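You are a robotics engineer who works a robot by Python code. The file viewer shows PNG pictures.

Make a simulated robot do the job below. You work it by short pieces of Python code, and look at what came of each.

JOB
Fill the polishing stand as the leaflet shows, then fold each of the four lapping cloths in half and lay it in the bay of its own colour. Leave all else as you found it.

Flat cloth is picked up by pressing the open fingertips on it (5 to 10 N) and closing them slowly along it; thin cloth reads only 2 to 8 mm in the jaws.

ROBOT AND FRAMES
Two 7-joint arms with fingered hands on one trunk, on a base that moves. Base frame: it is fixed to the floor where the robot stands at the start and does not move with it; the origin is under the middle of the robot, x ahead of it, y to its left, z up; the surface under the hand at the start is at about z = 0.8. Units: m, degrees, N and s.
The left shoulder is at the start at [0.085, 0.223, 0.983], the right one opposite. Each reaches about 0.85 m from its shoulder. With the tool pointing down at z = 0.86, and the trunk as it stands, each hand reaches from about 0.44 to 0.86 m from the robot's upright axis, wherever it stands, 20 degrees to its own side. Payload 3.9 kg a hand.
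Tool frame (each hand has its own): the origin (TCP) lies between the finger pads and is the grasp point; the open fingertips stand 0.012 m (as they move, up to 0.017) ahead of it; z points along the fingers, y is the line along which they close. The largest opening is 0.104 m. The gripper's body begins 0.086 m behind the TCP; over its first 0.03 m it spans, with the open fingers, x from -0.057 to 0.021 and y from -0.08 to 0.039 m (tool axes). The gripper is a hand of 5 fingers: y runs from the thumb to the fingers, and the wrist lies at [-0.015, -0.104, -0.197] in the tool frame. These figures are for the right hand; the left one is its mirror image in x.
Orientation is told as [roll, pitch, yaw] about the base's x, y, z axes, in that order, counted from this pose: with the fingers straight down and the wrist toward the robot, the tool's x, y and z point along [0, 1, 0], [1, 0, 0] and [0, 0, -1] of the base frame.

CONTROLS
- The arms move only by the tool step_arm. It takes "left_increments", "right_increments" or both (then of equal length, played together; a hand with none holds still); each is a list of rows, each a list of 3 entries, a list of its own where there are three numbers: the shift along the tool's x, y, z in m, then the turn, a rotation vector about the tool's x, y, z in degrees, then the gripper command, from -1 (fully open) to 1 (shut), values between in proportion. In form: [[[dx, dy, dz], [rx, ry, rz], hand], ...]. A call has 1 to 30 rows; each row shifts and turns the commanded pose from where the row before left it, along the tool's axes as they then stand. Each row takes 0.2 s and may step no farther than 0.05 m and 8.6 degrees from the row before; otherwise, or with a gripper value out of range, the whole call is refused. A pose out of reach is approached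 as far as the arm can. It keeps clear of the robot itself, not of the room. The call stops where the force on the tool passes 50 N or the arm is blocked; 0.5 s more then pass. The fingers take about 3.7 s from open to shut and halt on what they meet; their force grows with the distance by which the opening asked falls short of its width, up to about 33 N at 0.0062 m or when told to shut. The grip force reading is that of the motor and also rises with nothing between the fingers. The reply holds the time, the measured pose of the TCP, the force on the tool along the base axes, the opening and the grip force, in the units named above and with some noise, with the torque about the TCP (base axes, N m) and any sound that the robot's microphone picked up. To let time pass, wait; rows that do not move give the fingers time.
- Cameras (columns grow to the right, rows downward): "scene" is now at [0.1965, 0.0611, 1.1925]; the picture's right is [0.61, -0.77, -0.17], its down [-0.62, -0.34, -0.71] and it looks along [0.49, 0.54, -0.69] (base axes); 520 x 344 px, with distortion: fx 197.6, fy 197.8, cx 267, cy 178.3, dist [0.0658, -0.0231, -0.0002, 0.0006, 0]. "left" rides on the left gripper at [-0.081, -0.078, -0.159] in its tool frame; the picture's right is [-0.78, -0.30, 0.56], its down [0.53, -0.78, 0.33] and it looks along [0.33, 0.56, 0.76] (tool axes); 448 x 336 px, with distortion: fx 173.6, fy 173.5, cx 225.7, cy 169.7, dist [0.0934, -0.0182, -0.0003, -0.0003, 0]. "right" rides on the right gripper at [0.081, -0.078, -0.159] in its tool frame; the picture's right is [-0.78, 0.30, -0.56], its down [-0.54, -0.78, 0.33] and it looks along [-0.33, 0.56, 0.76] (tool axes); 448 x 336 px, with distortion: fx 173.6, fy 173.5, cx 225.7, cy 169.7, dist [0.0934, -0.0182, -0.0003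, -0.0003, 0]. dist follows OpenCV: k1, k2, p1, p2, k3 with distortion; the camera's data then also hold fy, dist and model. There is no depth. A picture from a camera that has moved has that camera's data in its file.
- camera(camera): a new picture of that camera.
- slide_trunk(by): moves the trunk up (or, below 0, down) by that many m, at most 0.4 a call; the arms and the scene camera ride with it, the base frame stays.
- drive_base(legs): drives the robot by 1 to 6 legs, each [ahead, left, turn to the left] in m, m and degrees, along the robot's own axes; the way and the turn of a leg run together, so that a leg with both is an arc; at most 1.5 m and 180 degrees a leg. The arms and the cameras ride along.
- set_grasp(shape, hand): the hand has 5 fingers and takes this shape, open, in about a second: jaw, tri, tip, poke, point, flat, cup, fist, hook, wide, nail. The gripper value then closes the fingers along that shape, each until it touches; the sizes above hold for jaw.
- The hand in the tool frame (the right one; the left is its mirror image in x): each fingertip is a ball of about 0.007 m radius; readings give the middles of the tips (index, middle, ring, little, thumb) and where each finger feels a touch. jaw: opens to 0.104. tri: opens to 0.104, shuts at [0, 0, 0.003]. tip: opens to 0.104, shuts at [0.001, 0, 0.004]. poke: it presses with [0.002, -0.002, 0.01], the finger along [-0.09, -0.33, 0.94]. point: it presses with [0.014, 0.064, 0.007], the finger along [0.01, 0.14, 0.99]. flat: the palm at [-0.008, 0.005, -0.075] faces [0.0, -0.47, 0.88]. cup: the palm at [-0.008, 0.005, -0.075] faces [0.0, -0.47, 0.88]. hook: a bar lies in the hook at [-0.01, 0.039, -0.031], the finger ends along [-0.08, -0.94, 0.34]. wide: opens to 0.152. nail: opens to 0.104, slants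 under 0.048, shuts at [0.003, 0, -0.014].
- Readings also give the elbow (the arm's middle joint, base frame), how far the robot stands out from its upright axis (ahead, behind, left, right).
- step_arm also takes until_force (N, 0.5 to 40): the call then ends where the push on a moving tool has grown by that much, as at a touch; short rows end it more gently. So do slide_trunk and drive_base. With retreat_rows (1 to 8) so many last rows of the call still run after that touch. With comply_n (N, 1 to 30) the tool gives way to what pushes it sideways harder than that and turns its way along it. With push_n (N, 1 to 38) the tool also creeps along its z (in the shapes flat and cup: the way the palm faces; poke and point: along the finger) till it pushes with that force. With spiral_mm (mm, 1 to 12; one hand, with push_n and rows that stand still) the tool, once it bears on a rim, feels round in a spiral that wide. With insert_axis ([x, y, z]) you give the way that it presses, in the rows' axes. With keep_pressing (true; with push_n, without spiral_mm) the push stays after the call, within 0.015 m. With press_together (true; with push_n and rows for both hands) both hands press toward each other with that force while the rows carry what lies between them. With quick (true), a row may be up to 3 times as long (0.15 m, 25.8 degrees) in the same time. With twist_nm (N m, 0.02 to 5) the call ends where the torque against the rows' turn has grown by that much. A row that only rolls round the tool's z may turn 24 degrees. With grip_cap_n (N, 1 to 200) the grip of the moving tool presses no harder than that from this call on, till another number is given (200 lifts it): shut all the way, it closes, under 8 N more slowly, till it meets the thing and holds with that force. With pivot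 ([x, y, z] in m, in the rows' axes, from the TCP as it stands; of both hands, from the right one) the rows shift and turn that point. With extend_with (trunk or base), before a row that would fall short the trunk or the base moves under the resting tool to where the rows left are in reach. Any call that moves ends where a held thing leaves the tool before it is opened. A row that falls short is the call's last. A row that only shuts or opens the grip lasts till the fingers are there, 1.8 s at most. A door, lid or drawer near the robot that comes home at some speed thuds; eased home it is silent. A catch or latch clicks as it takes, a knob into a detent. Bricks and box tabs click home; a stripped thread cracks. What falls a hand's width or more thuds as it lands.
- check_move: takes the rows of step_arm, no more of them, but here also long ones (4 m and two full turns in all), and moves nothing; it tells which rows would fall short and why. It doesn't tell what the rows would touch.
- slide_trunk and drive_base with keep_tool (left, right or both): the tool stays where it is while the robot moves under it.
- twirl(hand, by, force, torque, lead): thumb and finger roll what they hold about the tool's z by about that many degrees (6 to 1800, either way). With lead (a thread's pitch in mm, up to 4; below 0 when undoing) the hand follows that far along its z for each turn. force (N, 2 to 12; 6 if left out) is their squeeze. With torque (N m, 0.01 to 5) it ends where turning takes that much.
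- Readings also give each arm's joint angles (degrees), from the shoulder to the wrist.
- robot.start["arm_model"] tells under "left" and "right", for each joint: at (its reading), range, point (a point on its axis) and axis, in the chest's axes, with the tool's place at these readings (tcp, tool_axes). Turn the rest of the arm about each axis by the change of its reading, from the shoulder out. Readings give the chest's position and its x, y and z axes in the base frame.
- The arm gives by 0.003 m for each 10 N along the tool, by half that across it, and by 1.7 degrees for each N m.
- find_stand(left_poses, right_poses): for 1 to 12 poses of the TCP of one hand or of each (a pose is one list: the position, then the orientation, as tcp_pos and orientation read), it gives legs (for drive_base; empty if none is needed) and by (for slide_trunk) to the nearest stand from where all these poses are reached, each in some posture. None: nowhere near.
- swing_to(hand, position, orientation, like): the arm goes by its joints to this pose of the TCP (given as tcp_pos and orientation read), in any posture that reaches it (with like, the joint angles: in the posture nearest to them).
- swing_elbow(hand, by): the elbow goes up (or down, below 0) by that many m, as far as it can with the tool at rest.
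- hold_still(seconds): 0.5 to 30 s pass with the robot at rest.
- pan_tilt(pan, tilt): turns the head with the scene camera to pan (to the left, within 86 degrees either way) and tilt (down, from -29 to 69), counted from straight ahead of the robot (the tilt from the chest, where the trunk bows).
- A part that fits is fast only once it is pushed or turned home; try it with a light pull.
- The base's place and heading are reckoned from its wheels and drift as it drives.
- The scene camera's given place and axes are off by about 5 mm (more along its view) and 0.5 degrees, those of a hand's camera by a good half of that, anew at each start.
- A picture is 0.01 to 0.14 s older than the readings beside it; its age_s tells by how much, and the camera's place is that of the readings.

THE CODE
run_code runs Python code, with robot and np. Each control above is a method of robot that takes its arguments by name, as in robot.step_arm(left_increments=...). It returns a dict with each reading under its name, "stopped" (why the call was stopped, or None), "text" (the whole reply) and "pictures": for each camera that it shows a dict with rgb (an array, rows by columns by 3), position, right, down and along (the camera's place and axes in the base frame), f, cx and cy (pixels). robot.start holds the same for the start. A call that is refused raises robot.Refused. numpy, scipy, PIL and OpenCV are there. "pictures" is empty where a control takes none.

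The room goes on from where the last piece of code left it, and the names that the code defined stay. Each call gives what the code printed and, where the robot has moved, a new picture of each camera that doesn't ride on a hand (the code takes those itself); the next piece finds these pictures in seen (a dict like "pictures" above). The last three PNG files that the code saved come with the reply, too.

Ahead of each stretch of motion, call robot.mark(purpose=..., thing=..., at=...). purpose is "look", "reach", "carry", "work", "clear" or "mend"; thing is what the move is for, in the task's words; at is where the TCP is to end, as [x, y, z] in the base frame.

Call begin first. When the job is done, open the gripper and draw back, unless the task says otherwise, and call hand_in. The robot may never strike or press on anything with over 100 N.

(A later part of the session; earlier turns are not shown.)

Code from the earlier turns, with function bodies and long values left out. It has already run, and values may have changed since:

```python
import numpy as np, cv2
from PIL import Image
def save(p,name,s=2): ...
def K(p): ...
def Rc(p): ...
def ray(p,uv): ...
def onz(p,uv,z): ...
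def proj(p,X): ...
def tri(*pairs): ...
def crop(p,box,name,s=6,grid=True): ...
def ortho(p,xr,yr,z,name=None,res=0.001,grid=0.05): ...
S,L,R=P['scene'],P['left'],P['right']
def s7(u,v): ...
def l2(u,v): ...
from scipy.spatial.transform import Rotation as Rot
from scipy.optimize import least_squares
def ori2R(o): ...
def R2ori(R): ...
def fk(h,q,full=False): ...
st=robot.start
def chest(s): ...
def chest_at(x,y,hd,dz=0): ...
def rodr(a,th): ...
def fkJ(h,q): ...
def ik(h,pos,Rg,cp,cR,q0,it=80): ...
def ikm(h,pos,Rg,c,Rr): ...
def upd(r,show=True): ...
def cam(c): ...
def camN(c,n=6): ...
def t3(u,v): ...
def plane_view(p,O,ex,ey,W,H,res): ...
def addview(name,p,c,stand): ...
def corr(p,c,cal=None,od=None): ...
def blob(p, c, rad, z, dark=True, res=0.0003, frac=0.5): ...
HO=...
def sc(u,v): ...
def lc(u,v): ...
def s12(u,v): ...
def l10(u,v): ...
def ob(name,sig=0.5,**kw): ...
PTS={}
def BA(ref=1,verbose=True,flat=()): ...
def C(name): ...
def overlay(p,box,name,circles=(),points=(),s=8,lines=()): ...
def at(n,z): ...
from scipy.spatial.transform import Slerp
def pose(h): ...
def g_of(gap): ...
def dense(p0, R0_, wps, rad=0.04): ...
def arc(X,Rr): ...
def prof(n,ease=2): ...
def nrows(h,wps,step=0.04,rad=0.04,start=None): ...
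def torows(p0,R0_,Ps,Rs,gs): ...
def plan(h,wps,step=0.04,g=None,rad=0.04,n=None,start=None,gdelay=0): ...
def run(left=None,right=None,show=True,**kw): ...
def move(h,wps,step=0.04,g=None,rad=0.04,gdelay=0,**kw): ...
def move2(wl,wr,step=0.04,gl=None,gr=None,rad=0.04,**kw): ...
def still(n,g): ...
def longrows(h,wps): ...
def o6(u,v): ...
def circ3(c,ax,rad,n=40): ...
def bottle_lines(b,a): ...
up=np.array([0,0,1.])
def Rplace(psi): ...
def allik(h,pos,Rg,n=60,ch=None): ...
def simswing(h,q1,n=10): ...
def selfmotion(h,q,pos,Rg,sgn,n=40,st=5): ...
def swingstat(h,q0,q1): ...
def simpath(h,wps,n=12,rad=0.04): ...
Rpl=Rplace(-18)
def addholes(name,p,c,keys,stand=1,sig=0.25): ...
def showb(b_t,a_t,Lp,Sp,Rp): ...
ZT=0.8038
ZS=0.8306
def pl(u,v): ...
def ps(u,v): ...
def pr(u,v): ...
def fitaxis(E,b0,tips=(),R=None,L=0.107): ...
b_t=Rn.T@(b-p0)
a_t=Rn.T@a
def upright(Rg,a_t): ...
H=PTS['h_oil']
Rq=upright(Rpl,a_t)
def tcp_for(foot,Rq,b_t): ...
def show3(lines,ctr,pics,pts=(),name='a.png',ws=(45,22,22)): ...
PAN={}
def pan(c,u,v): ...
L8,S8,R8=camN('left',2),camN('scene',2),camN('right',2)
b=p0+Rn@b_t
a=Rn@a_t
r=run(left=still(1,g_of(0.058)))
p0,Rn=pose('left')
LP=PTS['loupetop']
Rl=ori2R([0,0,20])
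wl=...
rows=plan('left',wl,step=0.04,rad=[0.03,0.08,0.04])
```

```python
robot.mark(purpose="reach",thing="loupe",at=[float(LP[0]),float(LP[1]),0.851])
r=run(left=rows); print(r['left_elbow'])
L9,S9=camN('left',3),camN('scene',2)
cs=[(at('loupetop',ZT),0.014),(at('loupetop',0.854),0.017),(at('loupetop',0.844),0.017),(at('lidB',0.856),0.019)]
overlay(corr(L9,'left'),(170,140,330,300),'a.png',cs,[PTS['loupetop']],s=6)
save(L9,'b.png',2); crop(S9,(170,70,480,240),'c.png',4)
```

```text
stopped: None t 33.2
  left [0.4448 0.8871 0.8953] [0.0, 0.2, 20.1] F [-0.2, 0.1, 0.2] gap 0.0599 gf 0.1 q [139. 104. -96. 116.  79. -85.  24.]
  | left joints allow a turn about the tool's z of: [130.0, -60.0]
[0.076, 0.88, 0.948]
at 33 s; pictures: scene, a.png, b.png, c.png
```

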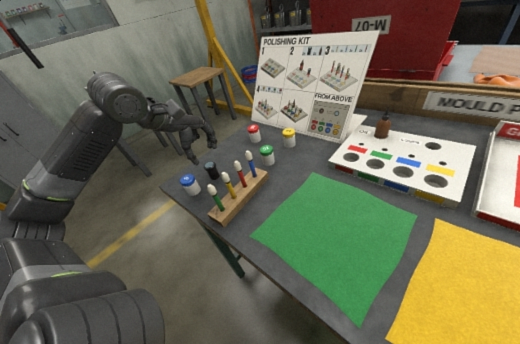

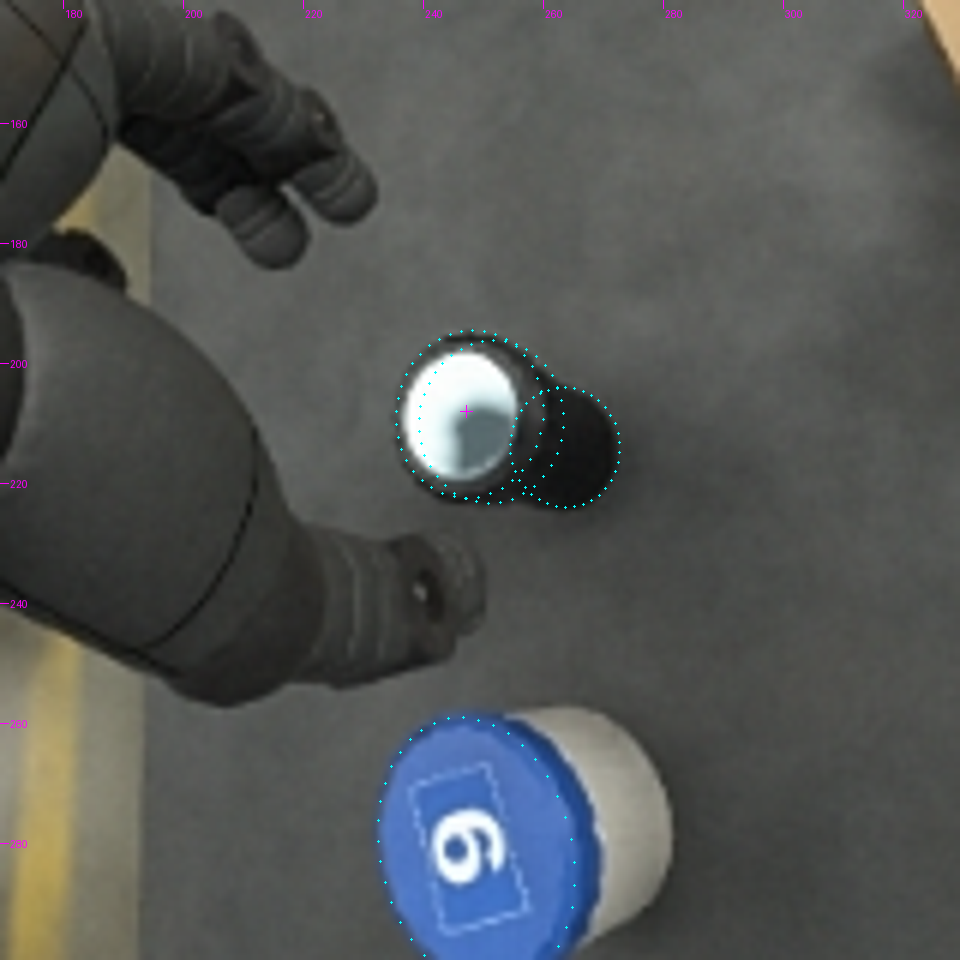

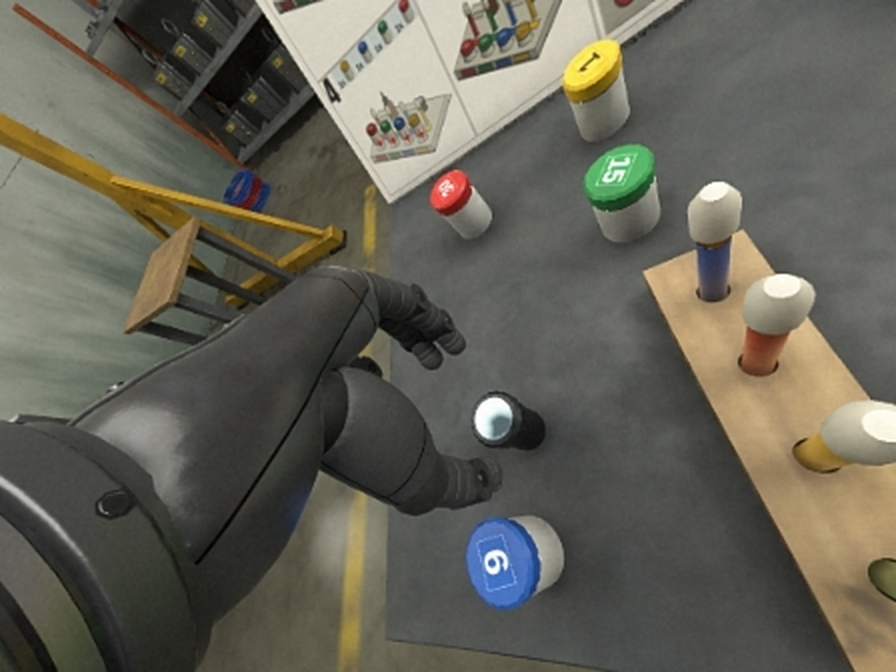

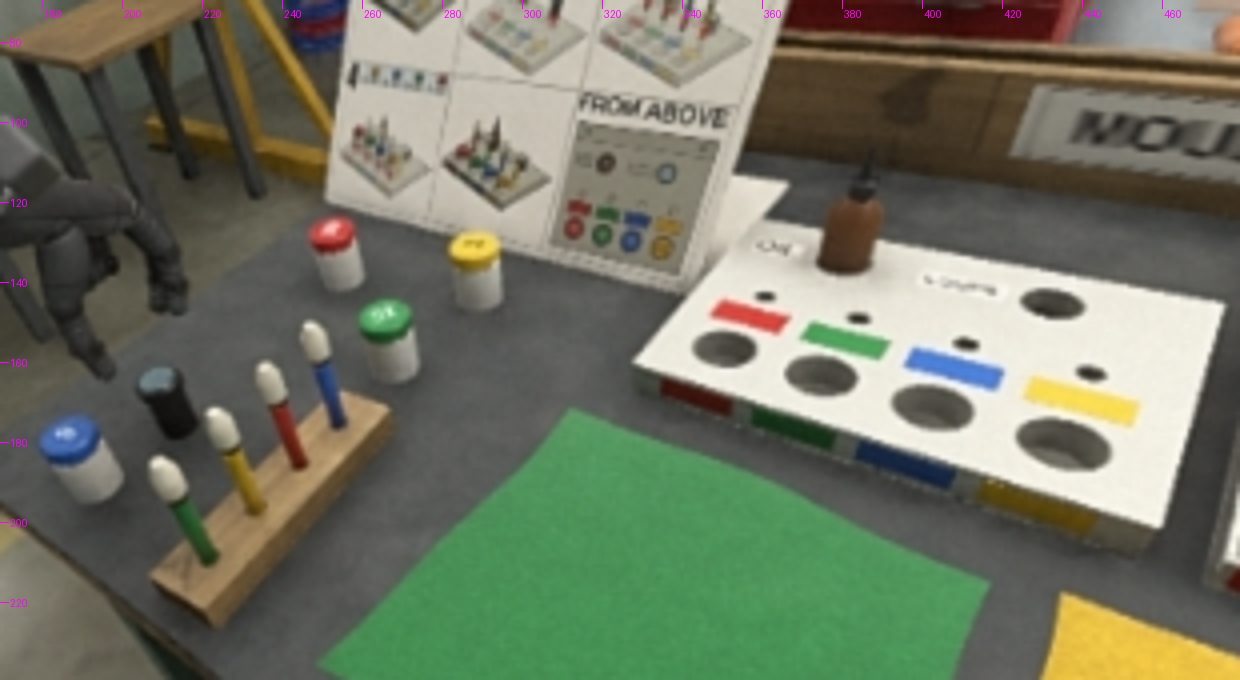

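```python
r=move('left',[([LP[0]-0.0003,LP[1]+0.0003,0.8515],Rl)],step=0.018)
r=run(left=still(1,1.0),grip_cap_n=8); print(r['left_fingertips'])
Gl=pose('left')
H=PTS['h_loupe']; Rq=ori2R([0,0,-10])
wl=[(Gl[0]+[0.01,0,0.135],Rl),([0.70,0.60,0.99],[0,0,0]),([H[0]-0.01,H[1]+0.01,0.93],Rq),([H[0],H[1],ZS+0.048+0.008],Rq)]
simpath('left',wl)
rows=plan('left',wl,step=0.04,rad=[0.04,0.1,0.03]);print(len(rows))
print(robot.check_move(left_increments=rows)['text'])
L10=camN('left',2)
cs=[(at('loupetop',ZT),0.014),(at('loupetop',0.854),0.017),(at('loupetop',0.844),0.017)]
overlay(corr(L10,'left'),(170,140,290,260),'a.png',cs,[PTS['loupetop']],s=6)
```

```text
stopped: None t 35.2
  left [0.4439 0.884  0.852 ] [0.0, 0.2, 20.1] F [0.0, -0.1, -0.1] gap 0.0599 gf 0.0 q [ 135.  108. -100.  118.   75.  -78.   25.]
  | left joints allow a turn about the tool's z of: [150.0, -70.0]
stopped: None t 37.3
  left [0.4437 0.8841 0.8521] [0.1, 0.2, 20.1] F [0.1, 0.0, 0.6] gap 0.0256 gf 6.5 q [ 135.  108. -100.  118.   75.  -78.   25.]
  | left_touch: [[-0.0067, 0.0126, 0.0046], [0.0082, 0.0145, 0.0043], -, -, [-0.0007, -0.0204, 0.0032]]
  | left joints allow a turn about the tool's z of: [150.0, -70.0]
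[[-0.0088, 0.0156, 0.0036], [0.0087, 0.0186, 0.0038], [0.025, -0.0072, -0.0594], [0.0362, -0.0069, -0.0661], [-0.0014, -0.0256, 0.0033]]
[0.448 0.884 0.914] [139. 102. -93. 114.  80. -87.  24.] 0.0 el [0.085 0.882 0.957] wr [0.345 0.862 1.112]
[0.456 0.88  0.972] [142.  95. -88. 109.  82. -95.  25.] 0.0002 el [0.118 0.888 0.98 ] wr [0.353 0.858 1.169]
[0.489 0.843 0.988] [141.  88. -88. 108.  84. -94.  29.] 0.0002 el [0.15  0.89  1.004] wr [0.385 0.827 1.185]
[0.531 0.795 0.988] [139.  80. -90. 108.  85. -91.  34.] 0.0002 el [0.187 0.886 1.027] wr [0.425 0.785 1.185]
[0.572 0.747 0.988] [137.  72. -91. 106.  85. -87.  38.] 0.0002 el [0.23  0.875 1.05 ] wr [0.467 0.743 1.186]
[0.614 0.699 0.989] [135.  63. -91. 102.  84. -84.  41.] 0.0002 el [0.275 0.856 1.069] wr [0.508 0.701 1.186]
[0.655 0.651 0.989] [133.  53. -92.  95.  84. -81.  41.] 0.0002 el [0.32  0.828 1.084] wr [0.55  0.66  1.187]
[0.697 0.604 0.988] [131.  44. -92.  87.  84. -78.  40.] 0.0002 el [0.362 0.793 1.093] wr [0.592 0.618 1.185]
[0.737 0.558 0.973] [127.  34. -92.  79.  84. -74.  38.] 0.0002 el [0.399 0.754 1.092] wr [0.634 0.578 1.17 ]
[0.778 0.513 0.954] [124.  25. -92.  67.  84. -71.  34.] 0.0 el [0.433 0.707 1.084] wr [0.675 0.538 1.151]
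[0.818 0.467 0.935] [121.  14. -91.  52.  85. -67.  26.] 0.0 el [0.46  0.647 1.071] wr [0.717 0.499 1.132]
[0.839 0.444 0.887] [116.   8. -92.  45.  84. -63.  24.] 0.0002 el [0.473 0.617 1.045] wr [0.739 0.477 1.084]
21
every row is in reach
left fingertips at the last pose, as now bent (base frame): [[0.851, 0.431, 0.884], [0.857, 0.448, 0.884], [0.834, 0.468, 0.948], [0.836, 0.479, 0.954], [0.811, 0.446, 0.885]]
at 37 s; pictures: scene, a.png
```

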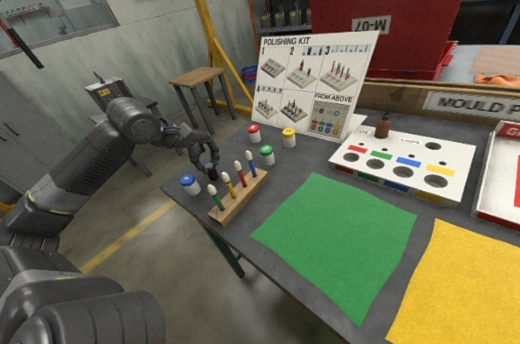

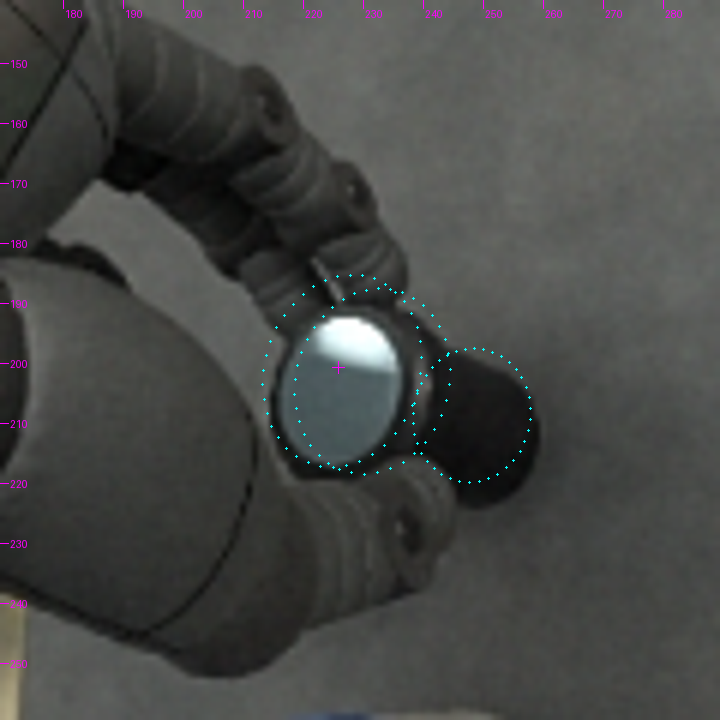

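```python
b_t=np.array([0.0,-0.004,0.048]); a_t=np.array([0,0,-1.])
robot.mark(purpose="carry",thing="loupe",at=[float(H[0]),float(H[1]),0.856])
wl[-1]=(tcp_for([H[0],H[1],ZS+0.012],Rq,b_t),Rq)
r=move('left',wl,step=0.04,rad=[0.04,0.1,0.03]); print(r['left_fingertips'])
L8,S8,R8=camN('left',3),camN('scene',3),camN('right',3)
p0,Rn=pose('left'); b=p0+Rn@b_t;a=Rn@a_t; print(b-H,a)
show3([circ3(b,a,0.014),circ3(b+a*0.05,a,0.017),circ3(H,up,0.016)],b+a*0.02,[(L8,'left'),(S8,'scene'),(R8,'right')],ws=(34,22,22))
```

```text
stopped: None t 42.9
  left [0.8409 0.4419 0.8926] [-0.1, -0.1, -10.5] F [0.0, 0.0, -0.4] gap 0.0245 gf 8.0 q [116.   8. -92.  45.  84. -63.  24.]
  | left_touch: [[-0.0057, 0.0115, 0.0037], [0.0087, 0.0133, 0.0037], -, -, [0.0008, -0.0204, 0.0028]]
  | left joints allow a turn about the tool's z of: [30.0, -50.0]
[[-0.0088, 0.0156, 0.0036], [0.0094, 0.0179, 0.004], [0.0247, -0.0032, -0.0648], [0.0376, -0.0049, -0.0697], [0.0005, -0.0272, 0.0023]]
[-0.00239377 -0.00194753  0.01399424] [-0.00139804  0.00203416  0.99999695]
at 43 s; pictures: scene, t.png, a.png
```

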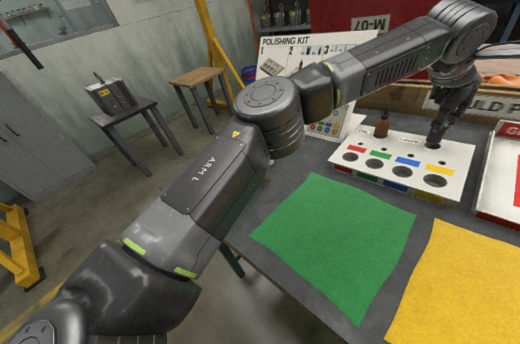

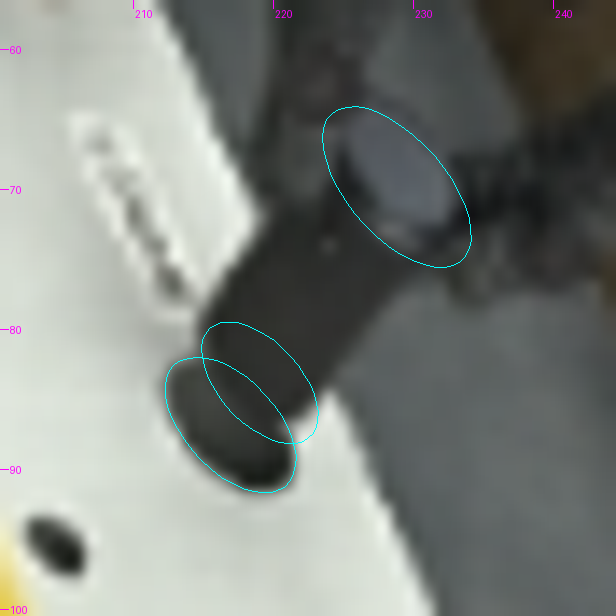

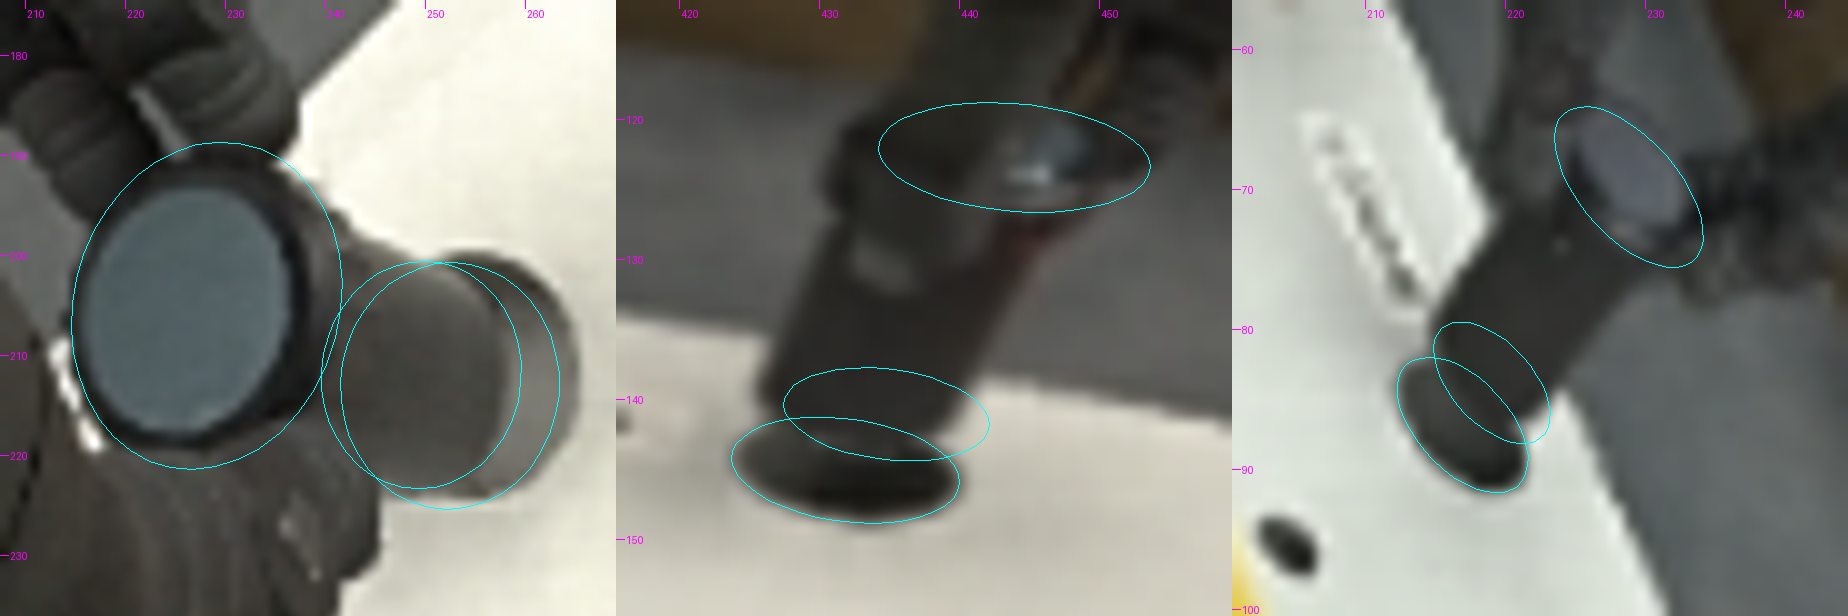

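```python
TC={}
for h,p in (('left',L),('right',R)):
    Rt=ori2R(st[h+'_orientation']); TC[h]=(Rt.T@(np.array(p['position'])-st[h+'_tcp_pos']),Rt.T@Rc(p)); print(TC[h][0])
def toolpose(h,p):
    Rt=Rc(p)@TC[h][1].T; return np.array(p['position'])-Rt@TC[h][0],Rt
pp,Rt=toolpose('left',L8); print(pp,R2ori(Rt),pose('left')[0])
pp=cam('left'); print(toolpose('left',pp)[0])
q=corr(L8,'left')
overlay(q,(0,0,448,336),'a.png',lines=[circ3(PTS['h_'+k],up,HO[k][1]) for k in HO],s=3)
```

```text
[-0.08071456 -0.07863764 -0.15902236]
[ 0.08002226 -0.07737774 -0.1592051 ]
[0.84074836 0.44171198 0.89267489] [ -0.10987765  -0.03767829 -10.56304466] [0.8409 0.4419 0.8926]
[0.84074836 0.44171198 0.89267489]
at 43 s; pictures: a.png
```

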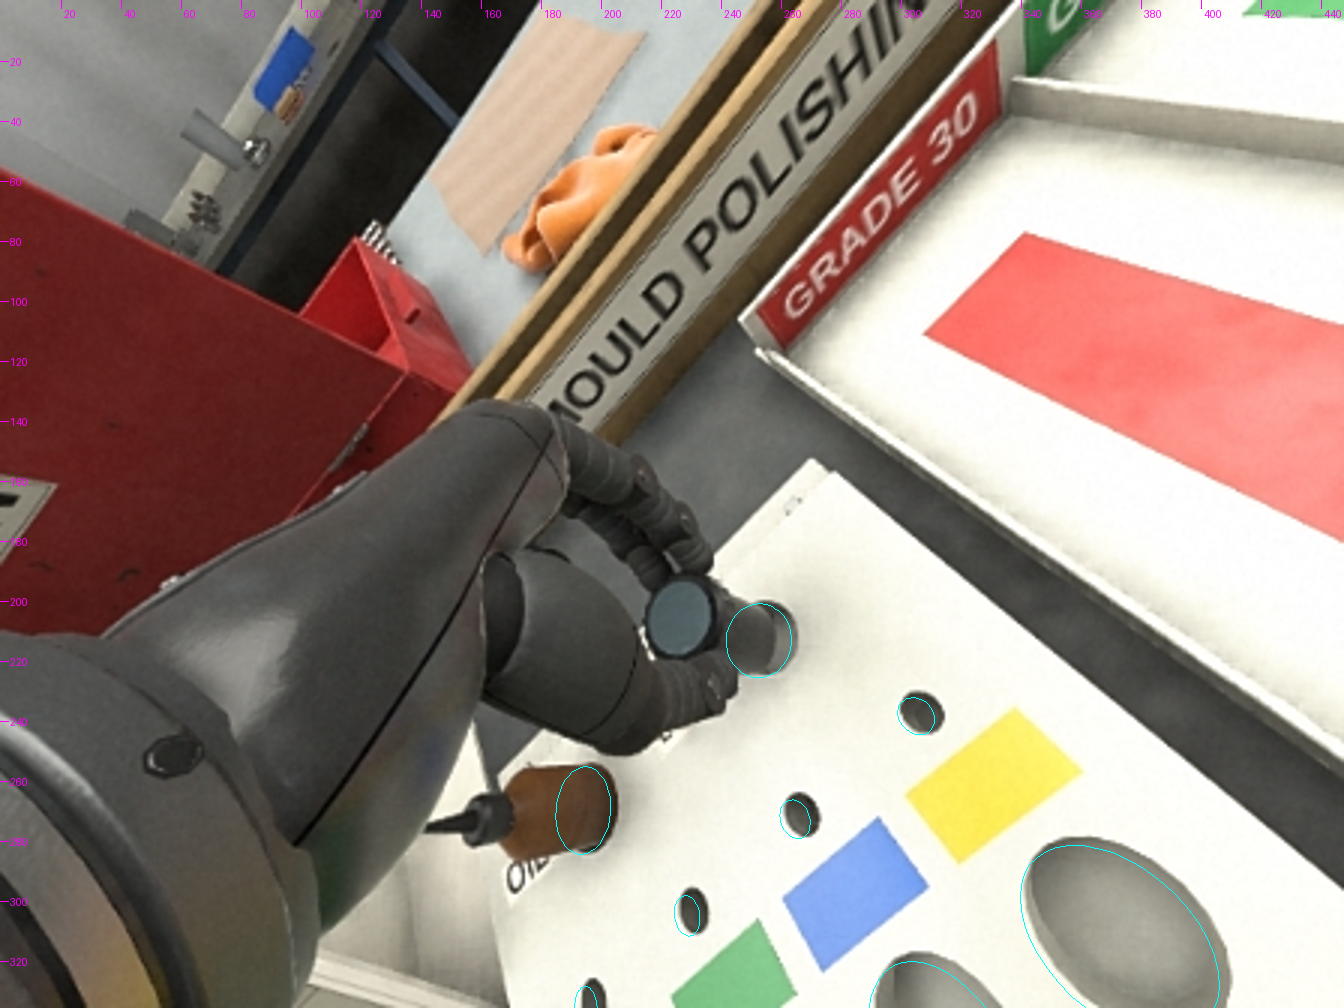

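```python
HO.update({k:(HO[k][0],0.0068) for k in ('sR','sG','sB','sY')})
def holeoff(p,keys,c='left'):
    q=corr(p,c); d=[]
    for k in keys:
        X=PTS['h_'+k]; b=blob(q,X[:2],HO[k][1],X[2])
        if b is not None: d.append(b[1]-X); print('  ',k,((b[1]-X)*1000).round(1),round(b[2],4))
    return np.median(d,0)
addholes('L8',L8,'left',['sY','sB','sG'])
s=BA()
for n in ('h_oil','h_loupe','h_sR','h_sY','h_jR','h_jY','loupetop','lidG','gFL','tipB'): print(n,PTS[n].round(4))
off=holeoff(L8,['sY','sB','sG']); print(off)
H=PTS['h_loupe']
p0,Rn=pose('left'); b=p0+Rn@b_t;a=Rn@a_t
show3([circ3(b,a,0.014),circ3(b+a*0.05,a,0.0165),circ3(H,up,0.016)],b+a*0.02,[(L8,'left'),(S8,'scene'),(R8,'right')],ws=(34,22,22))
```

```text
L8 sY [-0.1 -2.6  0. ] 0.0137
L8 sB [-0.1 -3.5  0. ] 0.0138
L8 sG [ 0.  -3.9  0. ] 0.0137
rms 0.45395435177560844
scene [-0.1  0.8 -3.6] [-0.22 -0.19  0.17]
left [0.6 1.7 5.5] [-0.1  -0.14  0.05]
right [ 0.1  2.3 -0.1] [-0.19 -0.01  0.35]
{0: array([ 0.00550576, -0.00147333,  0.00693388]), 1: array([0., 0., 0.])}
h_oil [0.8311 0.5636 0.8277]
h_loupe [0.8394 0.4438 0.8277]
h_sR [0.7691 0.5894 0.8277]
h_sY [0.7816 0.4094 0.8277]
h_jR [0.7041 0.5846 0.8278]
h_jY [0.7167 0.4049 0.8277]
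loupetop [0.4431 0.8869 0.852 ]
lidG [0.5878 0.79   0.8542]
gFL [0.6235 0.6513 0.8011]
tipB [0.5033 0.7624 0.9102]
   sY [-0.  -0.1  0. ] 0.0139
   sB [-0.  -0.4  0. ] 0.0139
   sG [ 0.  -0.4  0. ] 0.0138
[-1.60714286e-06 -4.02347983e-04  0.00000000e+00]
at 43 s; pictures: t.png, a.png
```

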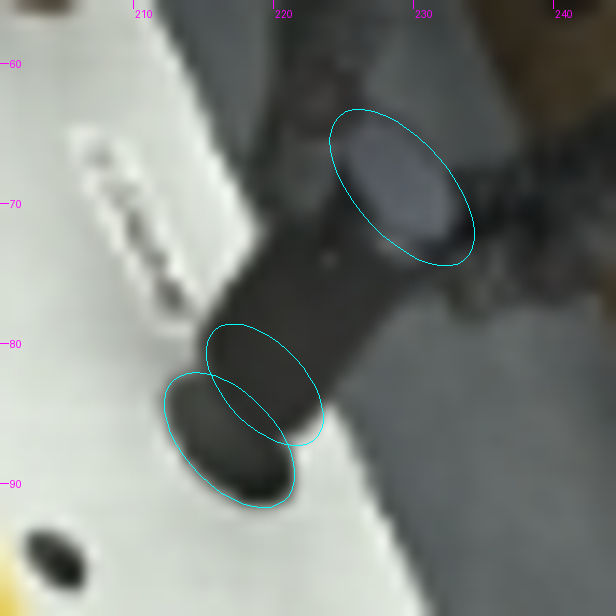

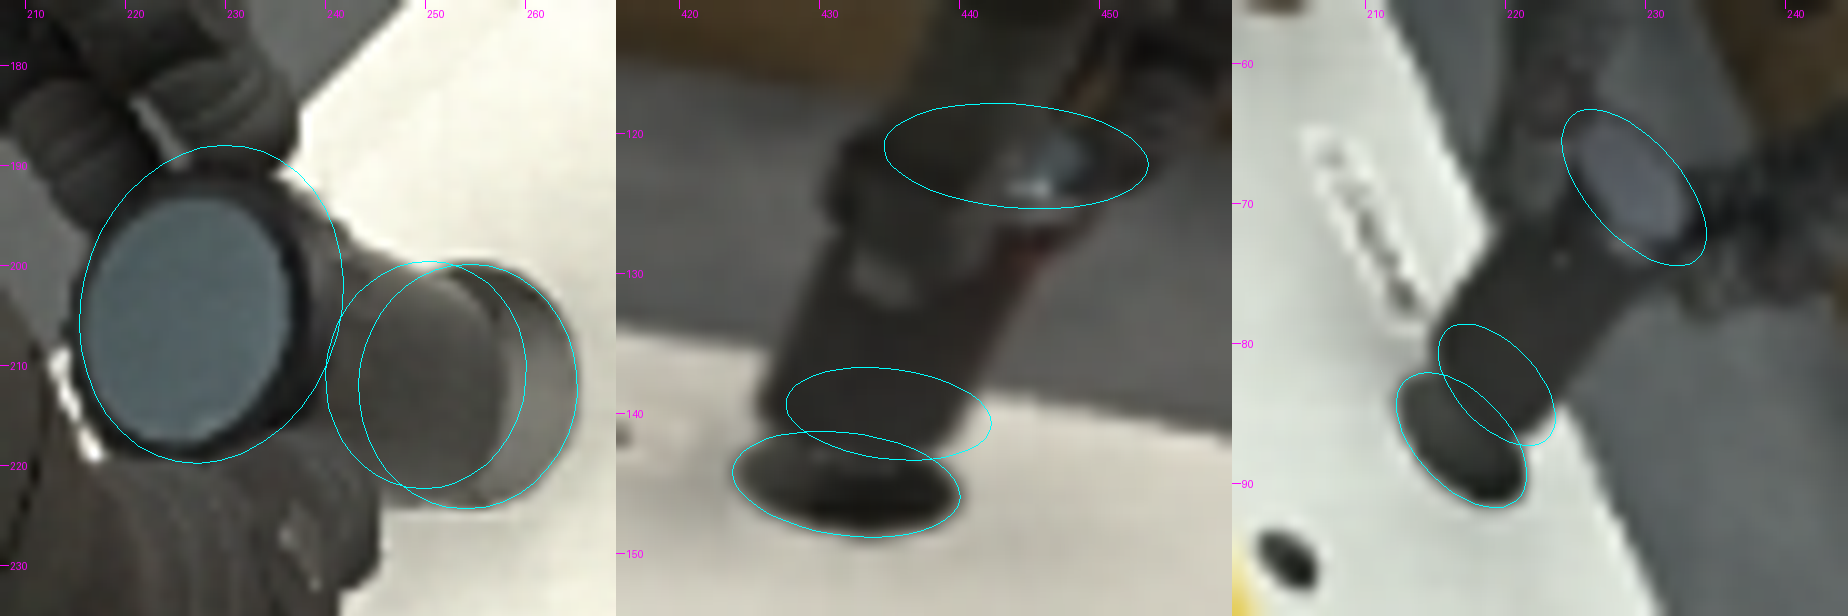

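```python
qL8,qS8,qR8=PAN['left'][3],PAN['scene'][3],PAN['right'][3]
E=[(qL8,[pan('left',*a) for a in [(385,255),(420,268),(400,478),(425,480)]],0.0007),
   (qS8,[pan('scene',*a) for a in [(815,250),(785,320),(760,390),(1010,305),(975,380)]],0.001),
   (qR8,[pan('right',*a) for a in [(1470,265),(1435,318),(1605,322),(1565,385)]],0.0012)]
def fitaxis2(E,b0,rims=(),pts=(),R=None,zs=0.002,tilt=0.2):
    # rims: (cam, pixels, height along axis, radius, sigma px); pts: (cam, pixel, height)
    def f(x):
        b=np.r_[x[:2],x[5]]; a=np.r_[x[2:4],1.];a/=np.linalg.norm(a); res=[]
        for p,uv,sg in E:
            d=ray(p,uv); n=np.cross(d,a); n/=np.linalg.norm(n,axis=1)[:,None]
            res+=list((np.abs(n@(b-p['position']))-x[4])/sg)
        for p,uv,hh,rad,sg in rims:
            d=ray(p,uv); c0=b+a*hh; t=((c0-p['position'])@a)/(d@a); X=p['position']+d*t[:,None]
            res+=list((np.linalg.norm(X-c0,axis=1)-(rad or x[4]))/sg)
        for p,uv,hh,sg in pts: res+=list((proj(p,b+a*hh)-uv)/sg)
        res.append((x[5]-b0[2])/zs); res+=list(x[2:4]/tilt); res.append((x[4]-R)/0.0005)
        return res
    s=least_squares(f,np.r_[b0[:2],0,0,R,b0[2]],x_scale=[.001,.001,.02,.02,.001,.001]); x=s.x
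    a=np.r_[x[2:4],1.]; return np.r_[x[:2],x[5]],a/np.linalg.norm(a),x[4],np.round(s.fun,1)
bb,aa,rad,res=fitaxis2(E,b,rims=[(qL8,[pan('left',*a) for a in [(470,295),(500,335),(507,380),(492,435),(460,468)]],0,None,0.0007)],pts=[(qL8,pan('left',188,318),0.052,0.7),(qR8,pan('right',1628,190),0.052,0.7)],R=0.0135,zs=0.003)
print(bb,aa,rad,res,bb-H,Rn.T@(bb-p0))
q=corr(L9,'left'); pp,Rt=toolpose('left',L9)
tips=np.array([[-0.0086,0.0379,0.0042],[0.0092,0.0365,0.0036],[-0.0004,-0.0378,0.0032]])
overlay(q,(200,155,270,255),'a.png',lines=[circ3(pp+Rt@t,pp+Rt@t-q['position'],0.007) for t in tips],s=10)
```

```text
[0.84077712 0.44661316 0.83771629] [-0.03668537  0.03591805  0.99868117] 0.01363295709954336 [ 0.5  0.2 -1.2 -1.4  0.5  0.9  0.5 -0.2 -0.3  1.7  2.3 -1.6 -1.5 -0.1
  0.5  0.4  0.2 -0.3 -0.6  1.3 -1.1 -0.6 -2.3 -0.2  0.2  0.3] [0.00139877 0.0028596  0.00997092] [ 0.00470762 -0.00107552  0.05487378]
at 43 s; pictures: a.png
```

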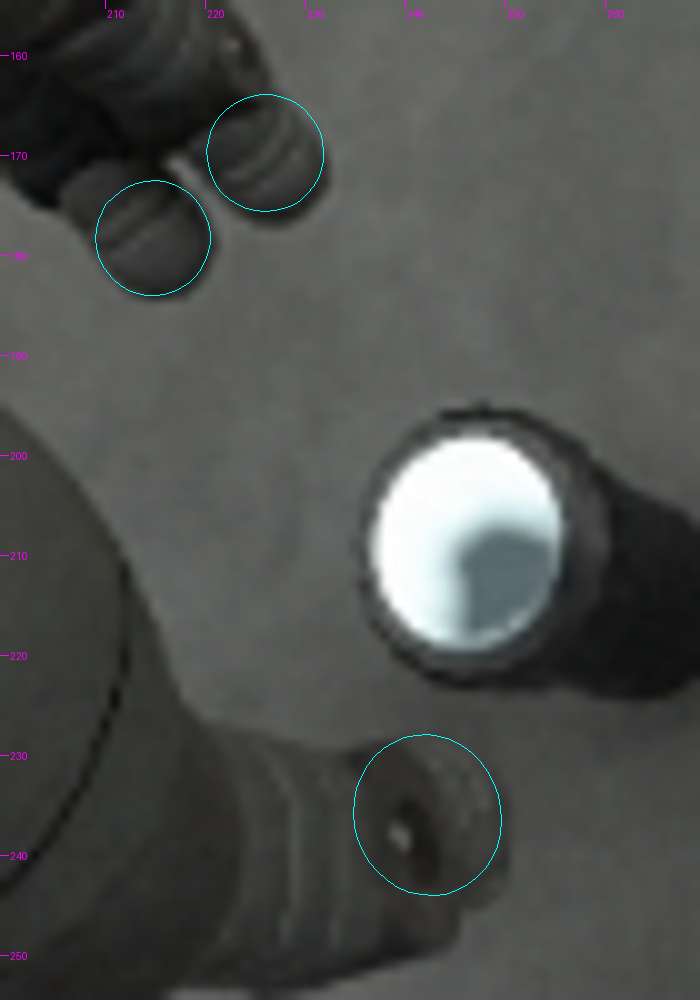

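```python
ZS=H[2]
b_t=Rn.T@(bb-p0); a_t=Rn.T@(aa*0.7+up*0.3); a_t/=np.linalg.norm(a_t); Rq=upright(Rn,a_t)
r=move('left',[(tcp_for([H[0],H[1],ZS+0.004],Rq,b_t),Rq),(tcp_for([H[0],H[1],ZS-0.028],Rq,b_t),Rq)],step=0.005,rad=0.001,until_force=3.5)
p0,Rn=pose('left'); print('foot',(p0+Rn@b_t-H).round(4))
L8,S8,R8=camN('left',2),camN('scene',2),camN('right',2)
b=p0+Rn@b_t;a=Rn@a_t
show3([circ3(b+a*0.05,a,0.0165),circ3(H,up,0.016)],b+a*0.035,[(L8,'left'),(S8,'scene'),(R8,'right')],ws=(34,22,22))
```

```text
stopped: None t 45.6
  left [0.841  0.4386 0.8552] [1.0, 1.4, -10.5] F [0.0, 0.2, 2.3] gap 0.0247 gf 8.2 q [113.   7. -92.  44.  82. -62.  25.]
  | left_touch: [[-0.0058, 0.011, 0.0044], [0.0096, 0.0141, 0.004], -, -, [0.0011, -0.0213, 0.0027]]
  | left joints allow a turn about the tool's z of: [30.0, -50.0]
foot [ 0.0003  0.0009 -0.0273]
at 46 s; pictures: scene, t.png, a.png
```

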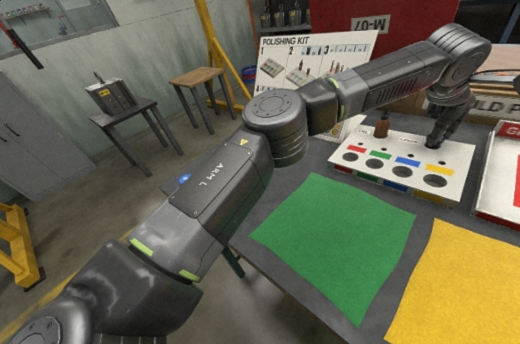

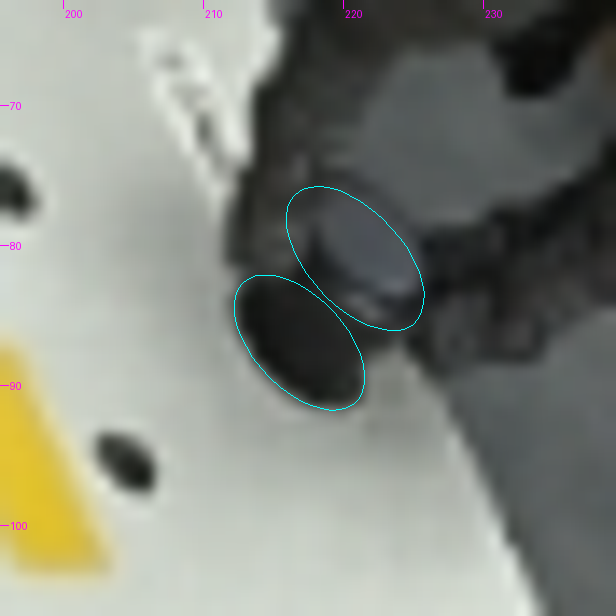

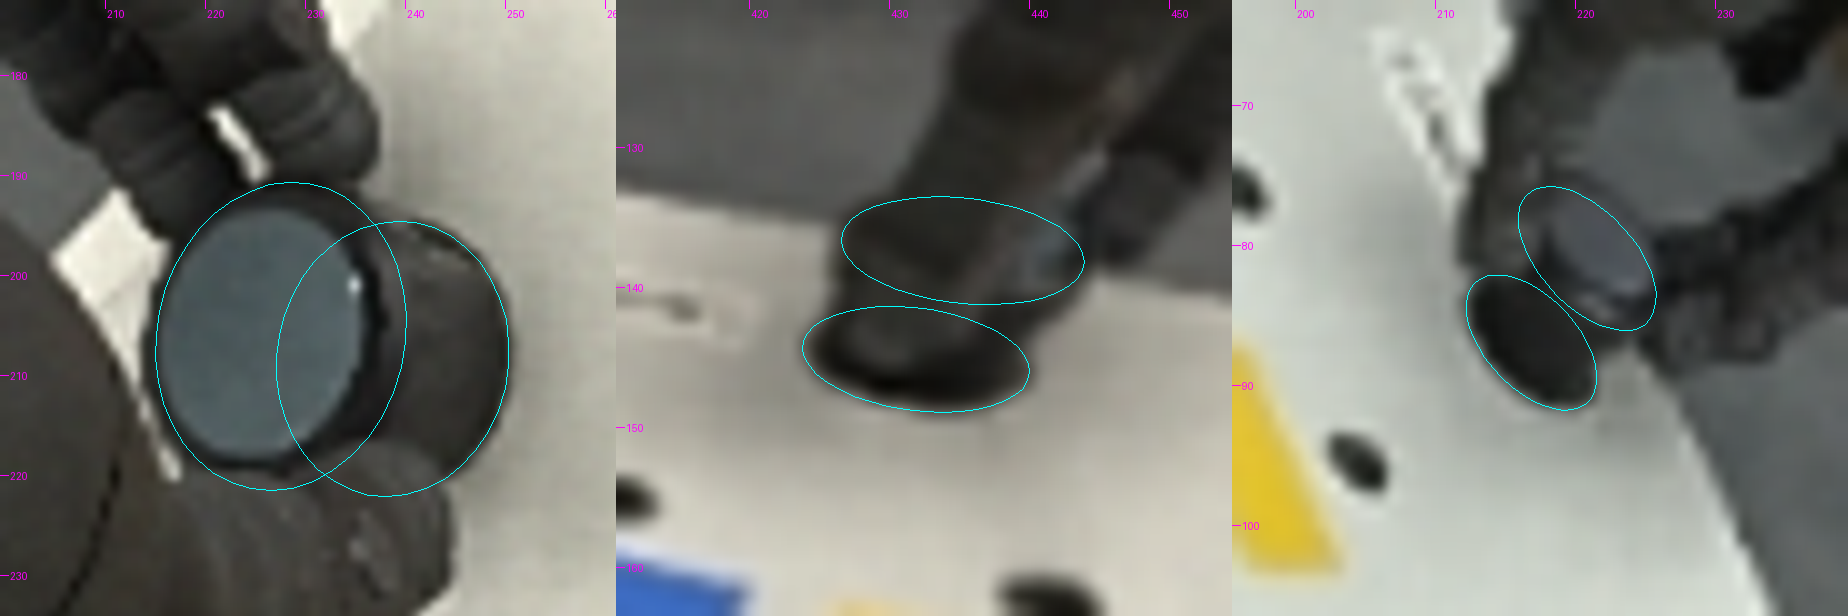

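```python
robot.mark(purpose="clear",thing="loupe",at=[0.83,0.45,0.92])
r=run(left=still(1,g_of(0.046)))
p0,Rn=pose('left'); T=PTS['tipB']; Rs=ori2R([0,0,-52])
wl=[(p0+[0,0,0.07],Rn),([0.66,0.60,0.985],[0,0,-30]),([T[0],T[1],0.975],Rs),([T[0],T[1],0.935],Rs)]
rows=plan('left',wl,step=0.04,rad=[0.04,0.1,0.03],g=g_of(0.038),gdelay=4);print(len(rows))
t=robot.check_move(left_increments=rows)['text']; print(t)
simpath('left',wl,n=6)
if t.startswith('every'):
    robot.mark(purpose="reach",thing="blue felt stick",at=[float(T[0]),float(T[1]),0.872])
    r=run(left=rows)
    L11,S11=camN('left',3),camN('scene',2)
    overlay(corr(L11,'left'),(170,130,370,330),'a.png',points=[PTS[a+k] for k in 'RGBY' for a in('tip','foot')],s=6)
    crop(S11,(170,70,480,240),'c.png',4)
```

```text
stopped: None t 47.2
  left [0.8411 0.4382 0.8543] [1.0, 1.5, -10.5] F [0.0, 0.2, 0.1] gap 0.0461 gf 0.1 q [113.   7. -92.  44.  82. -62.  25.]
  | left joints allow a turn about the tool's z of: [30.0, -50.0]
17
every row is in reach
left fingertips at the last pose, as now bent (base frame): [[0.513, 0.731, 0.931], [0.526, 0.742, 0.931], [0.517, 0.781, 0.992], [0.526, 0.79, 0.997], [0.482, 0.785, 0.932]]
[0.821 0.456 0.93 ] [120.  11. -89.  48.  85. -69.  21.] 0.0002 el [0.467 0.633 1.066] wr [0.727 0.489 1.13 ]
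[0.751 0.519 0.955] [122.  31. -87.  73.  89. -71.  19.] 0.0001 el [0.422 0.735 1.07 ] wr [0.66  0.567 1.153]
[0.68  0.582 0.978] [124.  46. -83.  87.  96. -75.  10.] 0.0001 el [0.363 0.804 1.064] wr [0.595 0.644 1.176]
[0.611 0.65  0.982] [123.  61. -79.  95. 105. -79.  -4.] 0.0001 el [0.297 0.852 1.043] wr [0.537 0.725 1.179]
[0.543 0.721 0.978] [122.  74. -76.  97. 115. -86. -23.] 0.0001 el [0.23  0.878 1.022] wr [0.482 0.807 1.175]
[0.503 0.762 0.935] [118.  84. -77.  99. 119. -86. -36.] 0.0002 el [0.179 0.887 1.002] wr [0.451 0.854 1.132]
stopped: None t 51.7
  left [0.502  0.7602 0.9345] [0.2, 0.1, -51.8] F [-0.2, 0.1, 0.0] gap 0.0391 gf 0.0 q [118.  84. -76. 100. 119. -86. -35.]
  | left joints allow a turn about the tool's z of: [100.0, -200.0]
at 52 s; pictures: scene, a.png, c.png
```

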